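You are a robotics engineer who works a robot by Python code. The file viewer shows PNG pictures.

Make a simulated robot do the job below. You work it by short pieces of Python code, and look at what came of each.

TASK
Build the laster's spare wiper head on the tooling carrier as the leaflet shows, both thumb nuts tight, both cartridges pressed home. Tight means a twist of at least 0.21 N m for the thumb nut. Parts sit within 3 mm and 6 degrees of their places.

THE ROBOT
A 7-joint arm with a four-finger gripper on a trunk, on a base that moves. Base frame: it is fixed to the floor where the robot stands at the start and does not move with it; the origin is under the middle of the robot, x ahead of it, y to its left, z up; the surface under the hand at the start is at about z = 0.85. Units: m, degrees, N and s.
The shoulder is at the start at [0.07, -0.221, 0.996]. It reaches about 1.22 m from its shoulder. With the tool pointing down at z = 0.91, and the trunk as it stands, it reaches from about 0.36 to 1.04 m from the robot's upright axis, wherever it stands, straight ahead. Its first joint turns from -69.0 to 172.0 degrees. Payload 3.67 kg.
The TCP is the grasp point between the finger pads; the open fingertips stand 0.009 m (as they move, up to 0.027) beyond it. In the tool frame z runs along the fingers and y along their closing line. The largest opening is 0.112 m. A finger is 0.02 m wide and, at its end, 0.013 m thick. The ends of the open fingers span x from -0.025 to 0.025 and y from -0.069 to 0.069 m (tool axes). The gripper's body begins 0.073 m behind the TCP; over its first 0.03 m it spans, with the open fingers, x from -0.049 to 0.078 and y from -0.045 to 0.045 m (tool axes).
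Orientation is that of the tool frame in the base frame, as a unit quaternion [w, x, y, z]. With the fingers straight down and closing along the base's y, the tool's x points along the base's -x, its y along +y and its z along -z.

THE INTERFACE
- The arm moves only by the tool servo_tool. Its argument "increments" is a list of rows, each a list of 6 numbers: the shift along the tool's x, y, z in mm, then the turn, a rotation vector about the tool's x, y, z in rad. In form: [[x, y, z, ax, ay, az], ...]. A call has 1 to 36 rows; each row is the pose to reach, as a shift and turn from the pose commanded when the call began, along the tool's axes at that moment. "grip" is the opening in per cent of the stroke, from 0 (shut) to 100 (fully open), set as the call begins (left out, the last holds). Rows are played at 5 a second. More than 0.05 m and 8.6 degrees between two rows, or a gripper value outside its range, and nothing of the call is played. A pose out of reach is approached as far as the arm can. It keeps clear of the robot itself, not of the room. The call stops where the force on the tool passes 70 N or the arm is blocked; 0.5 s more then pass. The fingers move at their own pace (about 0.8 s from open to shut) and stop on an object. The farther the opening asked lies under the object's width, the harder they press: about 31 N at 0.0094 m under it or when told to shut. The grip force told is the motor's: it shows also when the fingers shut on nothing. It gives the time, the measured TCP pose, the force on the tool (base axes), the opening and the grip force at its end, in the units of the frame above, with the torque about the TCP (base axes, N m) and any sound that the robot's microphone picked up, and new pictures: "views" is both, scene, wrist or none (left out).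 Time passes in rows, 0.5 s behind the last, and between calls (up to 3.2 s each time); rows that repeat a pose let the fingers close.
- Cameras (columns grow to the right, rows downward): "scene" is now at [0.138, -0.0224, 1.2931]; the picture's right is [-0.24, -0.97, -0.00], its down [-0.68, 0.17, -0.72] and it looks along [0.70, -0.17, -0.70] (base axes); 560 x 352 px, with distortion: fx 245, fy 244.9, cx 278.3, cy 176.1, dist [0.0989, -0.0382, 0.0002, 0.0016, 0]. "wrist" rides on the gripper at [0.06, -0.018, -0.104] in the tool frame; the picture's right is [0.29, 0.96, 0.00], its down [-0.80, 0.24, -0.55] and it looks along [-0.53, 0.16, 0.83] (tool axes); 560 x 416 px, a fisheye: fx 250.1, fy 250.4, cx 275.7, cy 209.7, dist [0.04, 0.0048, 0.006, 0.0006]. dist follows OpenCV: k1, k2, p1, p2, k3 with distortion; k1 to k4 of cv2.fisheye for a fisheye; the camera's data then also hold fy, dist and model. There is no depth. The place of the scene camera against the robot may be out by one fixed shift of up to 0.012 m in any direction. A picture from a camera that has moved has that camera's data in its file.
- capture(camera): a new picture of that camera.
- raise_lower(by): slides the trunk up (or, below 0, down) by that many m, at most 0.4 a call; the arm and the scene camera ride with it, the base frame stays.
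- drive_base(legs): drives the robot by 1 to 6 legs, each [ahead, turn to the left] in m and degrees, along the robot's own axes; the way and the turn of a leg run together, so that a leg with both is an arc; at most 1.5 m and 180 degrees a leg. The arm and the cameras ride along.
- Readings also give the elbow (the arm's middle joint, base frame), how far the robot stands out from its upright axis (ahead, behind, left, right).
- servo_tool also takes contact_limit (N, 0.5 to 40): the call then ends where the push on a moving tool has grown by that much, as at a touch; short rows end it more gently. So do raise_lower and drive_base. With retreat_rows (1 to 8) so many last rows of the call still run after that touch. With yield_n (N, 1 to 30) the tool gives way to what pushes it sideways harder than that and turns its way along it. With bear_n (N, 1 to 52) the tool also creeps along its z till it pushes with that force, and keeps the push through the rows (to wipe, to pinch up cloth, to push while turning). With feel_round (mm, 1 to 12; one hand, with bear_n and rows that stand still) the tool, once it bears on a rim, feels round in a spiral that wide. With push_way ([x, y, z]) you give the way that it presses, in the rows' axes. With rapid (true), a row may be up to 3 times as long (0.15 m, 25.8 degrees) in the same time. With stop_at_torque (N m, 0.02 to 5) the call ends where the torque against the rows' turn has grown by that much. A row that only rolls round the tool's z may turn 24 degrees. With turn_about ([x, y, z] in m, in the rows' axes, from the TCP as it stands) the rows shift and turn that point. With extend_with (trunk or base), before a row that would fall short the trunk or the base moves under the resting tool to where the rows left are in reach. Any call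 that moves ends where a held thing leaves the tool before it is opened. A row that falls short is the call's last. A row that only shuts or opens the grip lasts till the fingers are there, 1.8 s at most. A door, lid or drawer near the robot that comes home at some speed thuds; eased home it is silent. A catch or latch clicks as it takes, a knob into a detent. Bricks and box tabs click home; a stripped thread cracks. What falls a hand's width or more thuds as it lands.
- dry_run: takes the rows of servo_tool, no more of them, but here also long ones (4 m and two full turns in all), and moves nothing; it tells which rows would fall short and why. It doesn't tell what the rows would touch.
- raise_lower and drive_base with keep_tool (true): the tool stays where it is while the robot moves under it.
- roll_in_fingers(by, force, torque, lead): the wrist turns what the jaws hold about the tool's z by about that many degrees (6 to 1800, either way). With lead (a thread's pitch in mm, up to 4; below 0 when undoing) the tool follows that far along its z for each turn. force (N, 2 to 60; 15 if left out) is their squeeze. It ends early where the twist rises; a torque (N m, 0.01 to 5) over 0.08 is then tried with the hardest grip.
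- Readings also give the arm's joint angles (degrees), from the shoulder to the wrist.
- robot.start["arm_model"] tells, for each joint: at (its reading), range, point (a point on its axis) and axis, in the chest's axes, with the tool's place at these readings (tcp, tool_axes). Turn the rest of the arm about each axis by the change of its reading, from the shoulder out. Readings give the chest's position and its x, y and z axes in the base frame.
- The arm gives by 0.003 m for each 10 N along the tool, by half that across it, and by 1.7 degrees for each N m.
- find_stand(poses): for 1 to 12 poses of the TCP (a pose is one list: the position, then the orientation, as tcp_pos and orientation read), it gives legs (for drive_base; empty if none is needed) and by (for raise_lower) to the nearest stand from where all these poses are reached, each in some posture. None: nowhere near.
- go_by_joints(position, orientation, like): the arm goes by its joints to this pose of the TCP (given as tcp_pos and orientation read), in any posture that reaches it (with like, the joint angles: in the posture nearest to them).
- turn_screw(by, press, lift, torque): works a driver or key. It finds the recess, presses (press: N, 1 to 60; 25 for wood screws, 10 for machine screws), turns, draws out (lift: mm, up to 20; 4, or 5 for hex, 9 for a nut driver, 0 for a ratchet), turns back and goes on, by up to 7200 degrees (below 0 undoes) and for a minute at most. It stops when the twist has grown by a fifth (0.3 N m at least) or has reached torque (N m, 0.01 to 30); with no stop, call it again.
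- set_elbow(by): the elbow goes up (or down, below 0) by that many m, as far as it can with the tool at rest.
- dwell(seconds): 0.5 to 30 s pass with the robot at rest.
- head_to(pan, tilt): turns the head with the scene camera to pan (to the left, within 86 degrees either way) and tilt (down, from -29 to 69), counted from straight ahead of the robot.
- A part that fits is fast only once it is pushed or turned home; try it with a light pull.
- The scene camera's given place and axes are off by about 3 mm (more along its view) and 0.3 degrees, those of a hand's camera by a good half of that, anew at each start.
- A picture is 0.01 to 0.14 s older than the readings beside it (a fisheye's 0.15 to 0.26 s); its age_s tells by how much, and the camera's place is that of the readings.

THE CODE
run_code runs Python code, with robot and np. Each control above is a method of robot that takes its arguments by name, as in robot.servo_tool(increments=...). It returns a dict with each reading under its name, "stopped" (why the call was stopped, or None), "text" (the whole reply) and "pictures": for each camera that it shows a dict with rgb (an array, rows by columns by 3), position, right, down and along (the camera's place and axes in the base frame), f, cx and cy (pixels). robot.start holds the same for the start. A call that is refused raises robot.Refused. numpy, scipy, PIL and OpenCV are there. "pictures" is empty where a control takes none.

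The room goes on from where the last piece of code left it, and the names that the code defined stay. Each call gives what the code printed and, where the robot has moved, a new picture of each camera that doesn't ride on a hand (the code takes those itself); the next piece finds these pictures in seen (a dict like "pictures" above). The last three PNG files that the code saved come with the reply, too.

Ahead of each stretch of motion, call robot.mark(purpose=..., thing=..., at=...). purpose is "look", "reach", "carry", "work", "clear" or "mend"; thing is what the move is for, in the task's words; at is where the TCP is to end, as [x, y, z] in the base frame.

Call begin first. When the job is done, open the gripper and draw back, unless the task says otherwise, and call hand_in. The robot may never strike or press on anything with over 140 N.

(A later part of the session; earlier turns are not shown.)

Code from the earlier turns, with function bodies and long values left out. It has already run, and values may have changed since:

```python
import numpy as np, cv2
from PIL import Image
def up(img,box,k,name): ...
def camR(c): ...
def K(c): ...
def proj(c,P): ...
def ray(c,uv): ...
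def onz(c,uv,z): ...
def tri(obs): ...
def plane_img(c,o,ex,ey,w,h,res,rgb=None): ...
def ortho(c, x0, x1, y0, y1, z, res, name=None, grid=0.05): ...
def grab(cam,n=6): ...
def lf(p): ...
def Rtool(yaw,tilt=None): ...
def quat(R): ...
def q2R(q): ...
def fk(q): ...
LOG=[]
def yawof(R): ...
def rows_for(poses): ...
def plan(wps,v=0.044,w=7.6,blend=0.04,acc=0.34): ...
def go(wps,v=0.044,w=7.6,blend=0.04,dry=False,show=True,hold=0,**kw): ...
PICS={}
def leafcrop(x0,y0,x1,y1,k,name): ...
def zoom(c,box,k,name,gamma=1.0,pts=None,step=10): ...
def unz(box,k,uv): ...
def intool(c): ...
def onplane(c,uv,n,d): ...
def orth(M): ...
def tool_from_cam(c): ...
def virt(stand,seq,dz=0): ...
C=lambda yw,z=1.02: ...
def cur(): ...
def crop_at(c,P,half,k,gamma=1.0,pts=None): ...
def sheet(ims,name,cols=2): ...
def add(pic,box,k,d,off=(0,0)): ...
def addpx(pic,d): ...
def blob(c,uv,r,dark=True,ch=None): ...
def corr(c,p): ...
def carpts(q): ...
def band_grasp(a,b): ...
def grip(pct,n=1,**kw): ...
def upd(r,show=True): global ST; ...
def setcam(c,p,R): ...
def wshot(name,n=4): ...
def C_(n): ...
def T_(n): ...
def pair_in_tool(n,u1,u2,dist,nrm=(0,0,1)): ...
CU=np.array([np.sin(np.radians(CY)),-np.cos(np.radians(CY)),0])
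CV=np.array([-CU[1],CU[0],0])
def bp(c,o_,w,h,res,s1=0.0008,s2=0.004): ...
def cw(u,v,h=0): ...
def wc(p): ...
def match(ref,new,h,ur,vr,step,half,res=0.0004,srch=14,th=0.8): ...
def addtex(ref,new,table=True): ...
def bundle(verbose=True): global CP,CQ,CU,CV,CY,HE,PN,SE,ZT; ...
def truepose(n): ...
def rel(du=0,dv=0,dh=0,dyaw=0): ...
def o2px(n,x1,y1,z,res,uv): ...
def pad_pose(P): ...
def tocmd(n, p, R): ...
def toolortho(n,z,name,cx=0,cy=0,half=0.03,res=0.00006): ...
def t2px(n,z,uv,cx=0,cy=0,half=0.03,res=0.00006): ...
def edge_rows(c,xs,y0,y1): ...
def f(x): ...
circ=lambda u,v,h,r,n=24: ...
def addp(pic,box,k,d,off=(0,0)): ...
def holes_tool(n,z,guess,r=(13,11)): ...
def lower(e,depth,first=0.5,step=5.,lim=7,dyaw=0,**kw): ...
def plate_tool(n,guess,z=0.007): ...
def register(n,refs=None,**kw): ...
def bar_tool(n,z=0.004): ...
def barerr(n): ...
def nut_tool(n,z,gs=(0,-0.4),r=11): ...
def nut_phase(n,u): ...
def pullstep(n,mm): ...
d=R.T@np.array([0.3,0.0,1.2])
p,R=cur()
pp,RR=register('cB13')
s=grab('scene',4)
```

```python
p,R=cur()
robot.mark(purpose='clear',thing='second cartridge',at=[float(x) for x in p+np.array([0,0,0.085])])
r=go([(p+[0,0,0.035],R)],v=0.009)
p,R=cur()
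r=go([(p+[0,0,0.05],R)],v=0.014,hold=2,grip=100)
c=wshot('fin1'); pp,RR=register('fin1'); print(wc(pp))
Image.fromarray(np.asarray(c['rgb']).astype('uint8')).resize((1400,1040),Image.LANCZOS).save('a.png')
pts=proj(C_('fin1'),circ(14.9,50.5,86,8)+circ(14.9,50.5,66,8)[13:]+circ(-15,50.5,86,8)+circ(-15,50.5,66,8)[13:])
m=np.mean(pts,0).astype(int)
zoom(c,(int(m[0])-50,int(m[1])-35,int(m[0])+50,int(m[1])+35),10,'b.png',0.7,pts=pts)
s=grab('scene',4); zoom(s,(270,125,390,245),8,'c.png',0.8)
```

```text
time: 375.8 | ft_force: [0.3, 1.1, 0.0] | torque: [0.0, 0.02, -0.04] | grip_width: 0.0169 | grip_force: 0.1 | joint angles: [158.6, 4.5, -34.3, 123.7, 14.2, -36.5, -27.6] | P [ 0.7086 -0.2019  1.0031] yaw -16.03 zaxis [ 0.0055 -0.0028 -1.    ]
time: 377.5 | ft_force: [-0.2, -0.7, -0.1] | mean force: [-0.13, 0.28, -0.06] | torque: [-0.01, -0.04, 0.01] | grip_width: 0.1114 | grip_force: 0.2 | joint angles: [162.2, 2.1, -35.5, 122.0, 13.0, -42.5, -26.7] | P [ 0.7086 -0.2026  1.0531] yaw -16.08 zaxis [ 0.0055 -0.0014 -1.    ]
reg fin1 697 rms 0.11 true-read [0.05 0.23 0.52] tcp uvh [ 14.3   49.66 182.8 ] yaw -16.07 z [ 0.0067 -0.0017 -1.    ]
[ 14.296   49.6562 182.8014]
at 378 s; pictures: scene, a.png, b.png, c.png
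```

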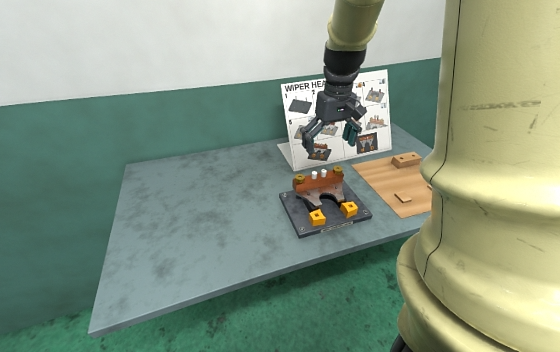

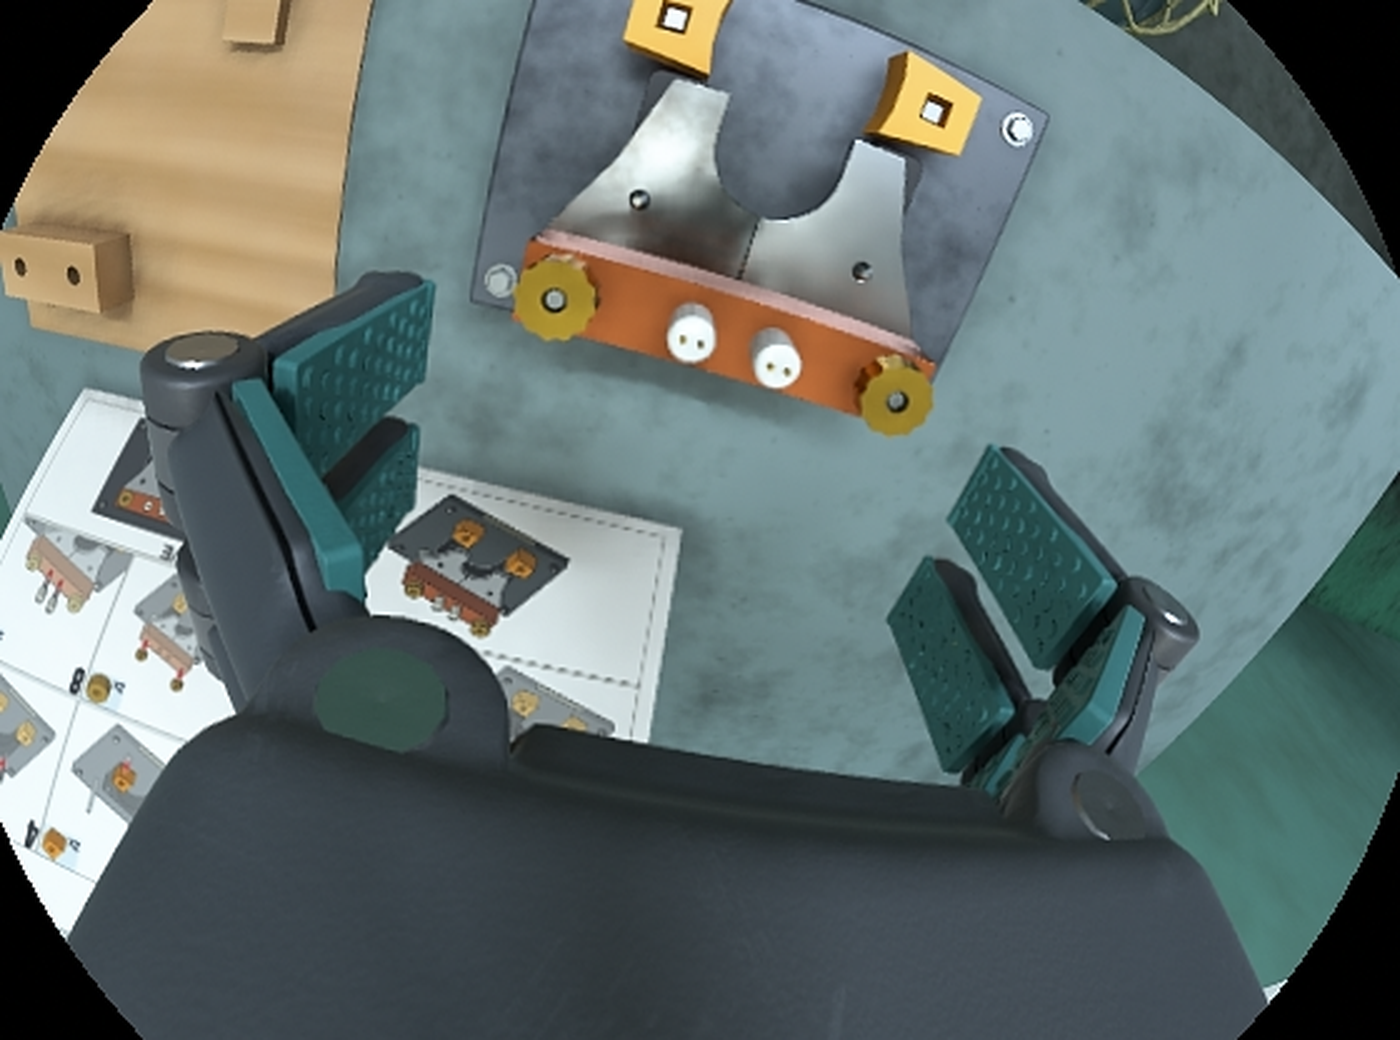

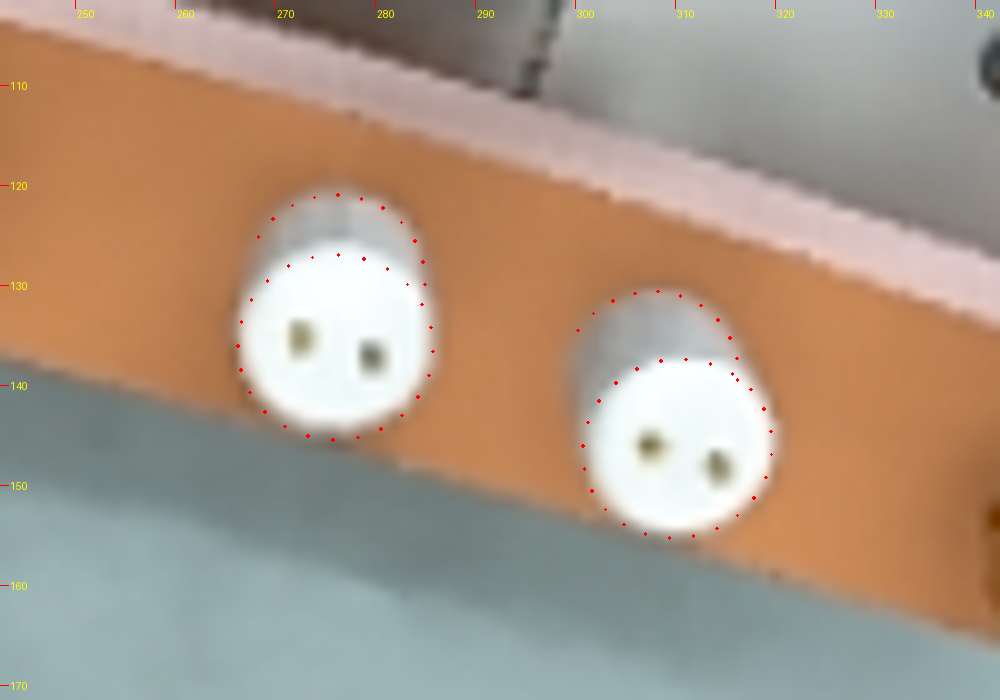

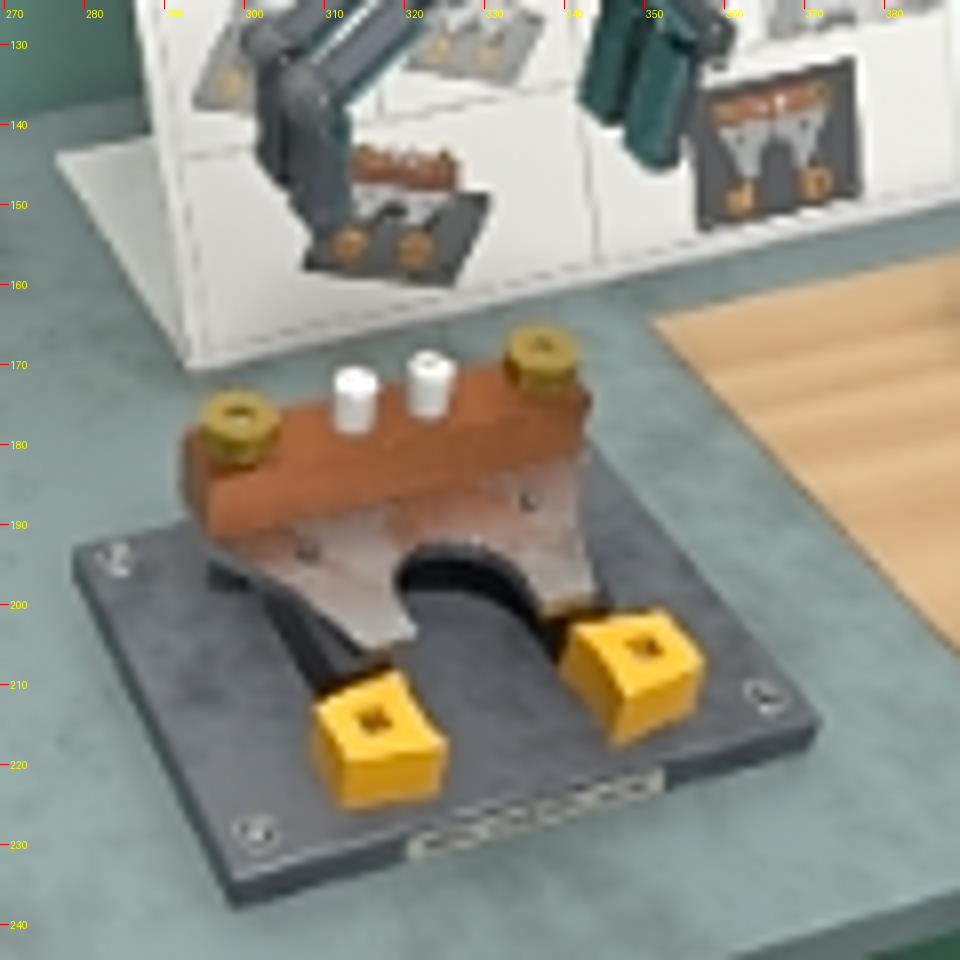

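```python
p,R=cur(); t=p-0.05*CV+0.05*CU+np.array([0,0,0.08])
go([(t,R)],v=0.025,dry=True)
robot.mark(purpose='clear',thing='wiper head',at=[float(x) for x in t])
r=go([(t,R)],v=0.025,hold=1)
c=wshot('fin2')
Image.fromarray(np.asarray(c['rgb']).astype('uint8')).resize((1400,1040),Image.LANCZOS).rotate(180).save('a.png')
s=grab('scene',4); zoom(s,(250,50,470,250),5,'c.png',0.9)
```

```text
7 every row is in reach
time: 379.3 | ft_force: [-0.8, 0.5, -0.1] | torque: [0.04, 0.0, 0.01] | grip_width: 0.1114 | grip_force: 0.1 | joint angles: [164.2, -6.4, -48.9, 122.2, 20.5, -53.4, -42.2] | P [ 0.6461 -0.238   1.1328] yaw -15.98 zaxis [ 0.008  -0.0018 -1.    ]
at 379 s; pictures: scene, a.png, c.png
```

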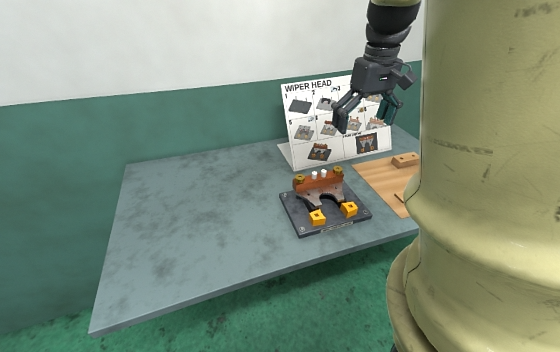

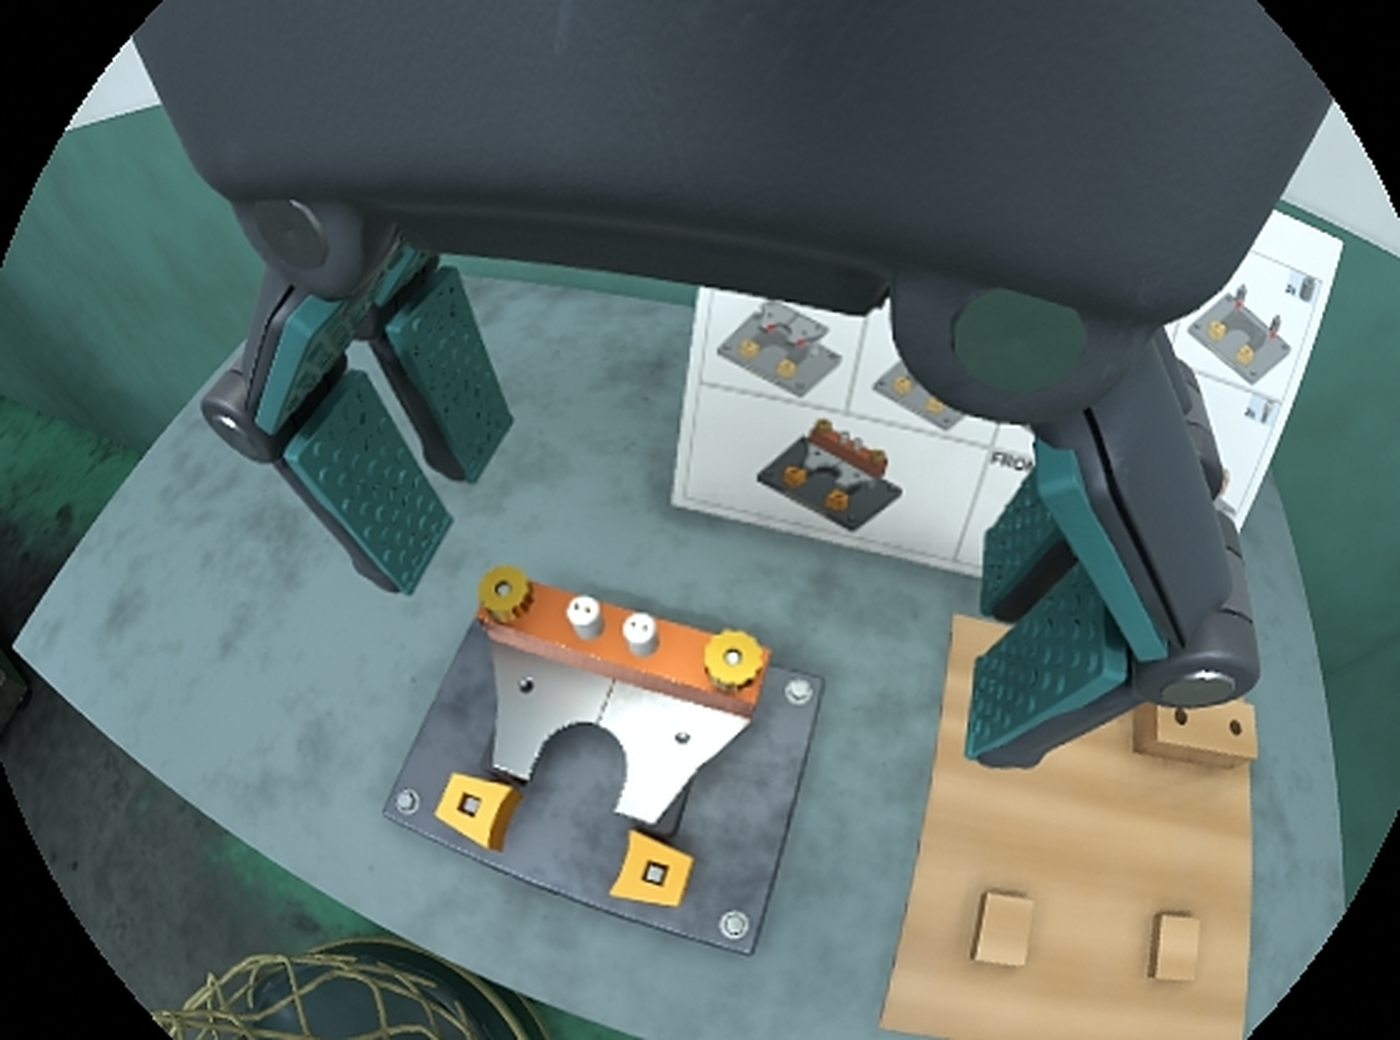

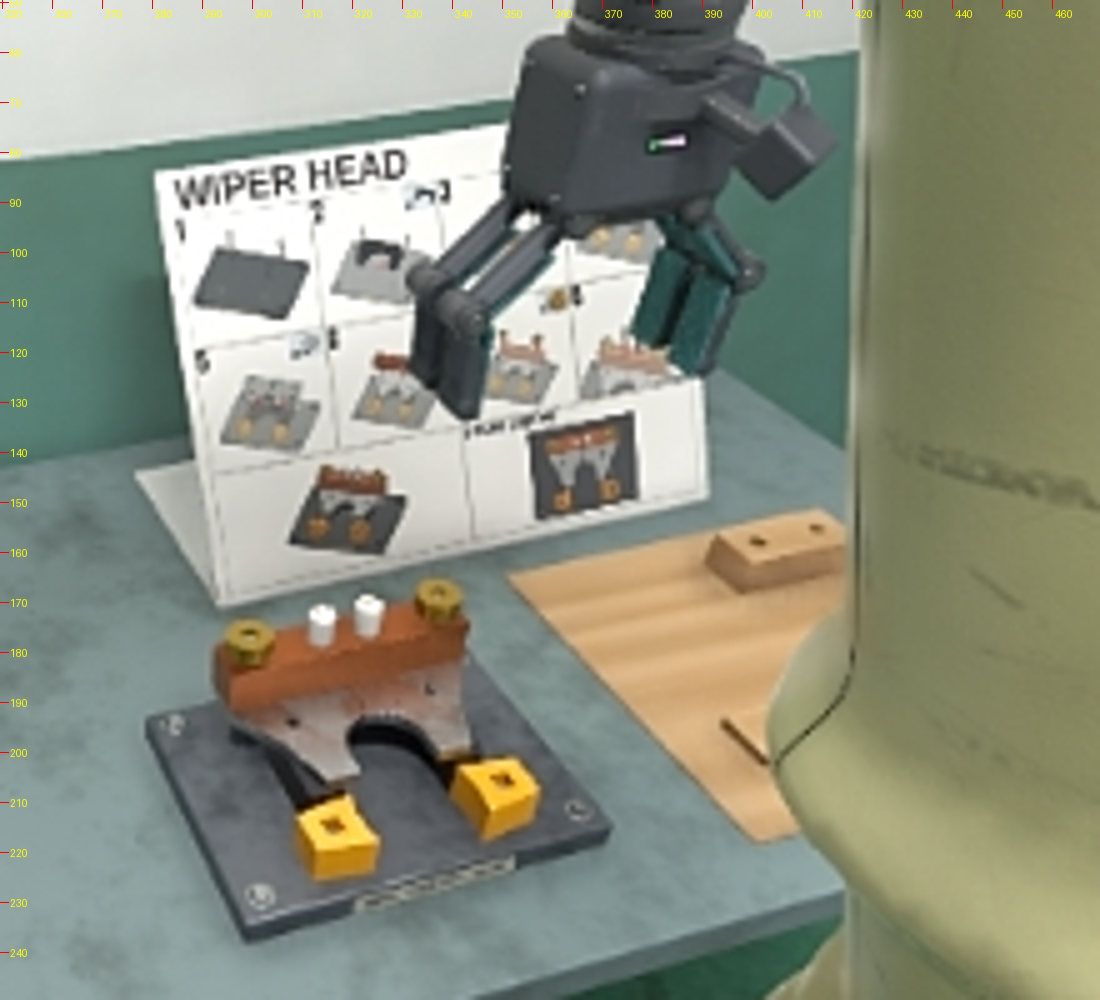

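```python
a=Image.fromarray(np.asarray(PICS['cB5']['rgb']).astype('uint8')).crop((5,170,90,255)).resize((800,800),Image.LANCZOS).rotate(195)
b=Image.fromarray(np.asarray(PICS['fin2']['rgb']).astype('uint8')).crop((215,15,420,220)).resize((800,800),Image.LANCZOS).rotate(198)
W=Image.new('RGB',(1600,800)); W.paste(a,(0,0)); W.paste(b,(800,0)); W.save('a.png')
for l in LOG:
    t=l.get('text','')
    if 'heard' in t or 'twist' in t or 'rolled' in t: print(l.get('time'),[x for x in t.split('\n') if any(k in x for k in ('heard','twist','rolled','torque'))])
```

```text
215.3 ['torque: [-0.01, -0.01, 0.03]', 'fingers rolled: 720.0']
238.4 ['torque: [-0.02, 0.01, 0.02]', 'fingers rolled: 374.0', 'stopped: the twist at the wrist rose to the torque asked for']
309.2 ['torque: [0.0, 0.01, -0.02]', 'fingers rolled: 1093.0', 'stopped: the twist at the wrist rose to the torque asked for']
334.2 ['torque: [0.04, 0.13, -0.02]', 'heard: snap']
368.6 ['torque: [0.11, 0.0, -0.03]', 'heard: snap']
at 379 s; pictures: a.png
```

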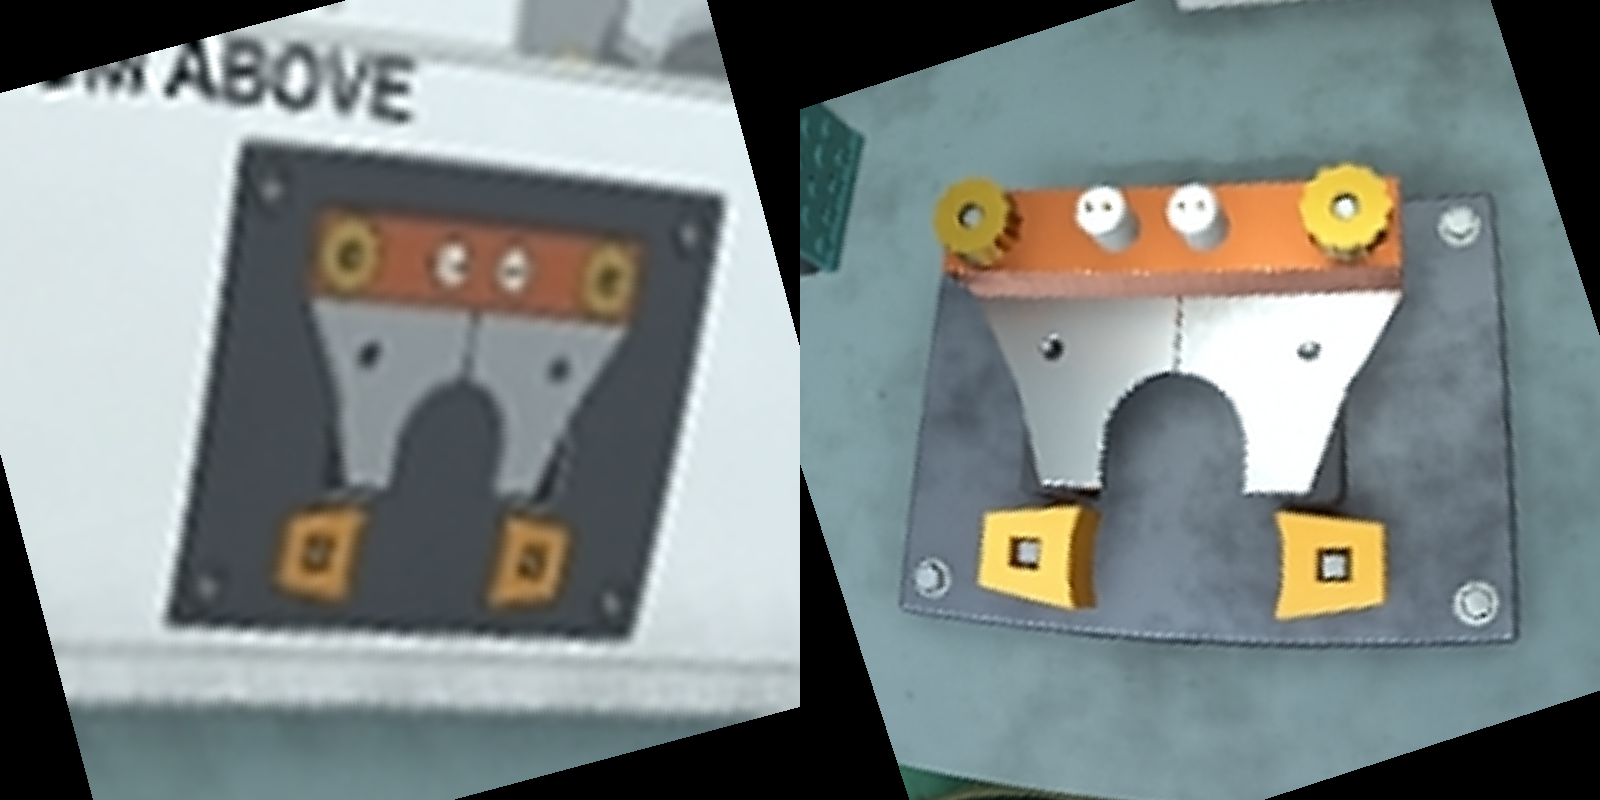

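Request:
hand_in()

```text
Handed in.
```

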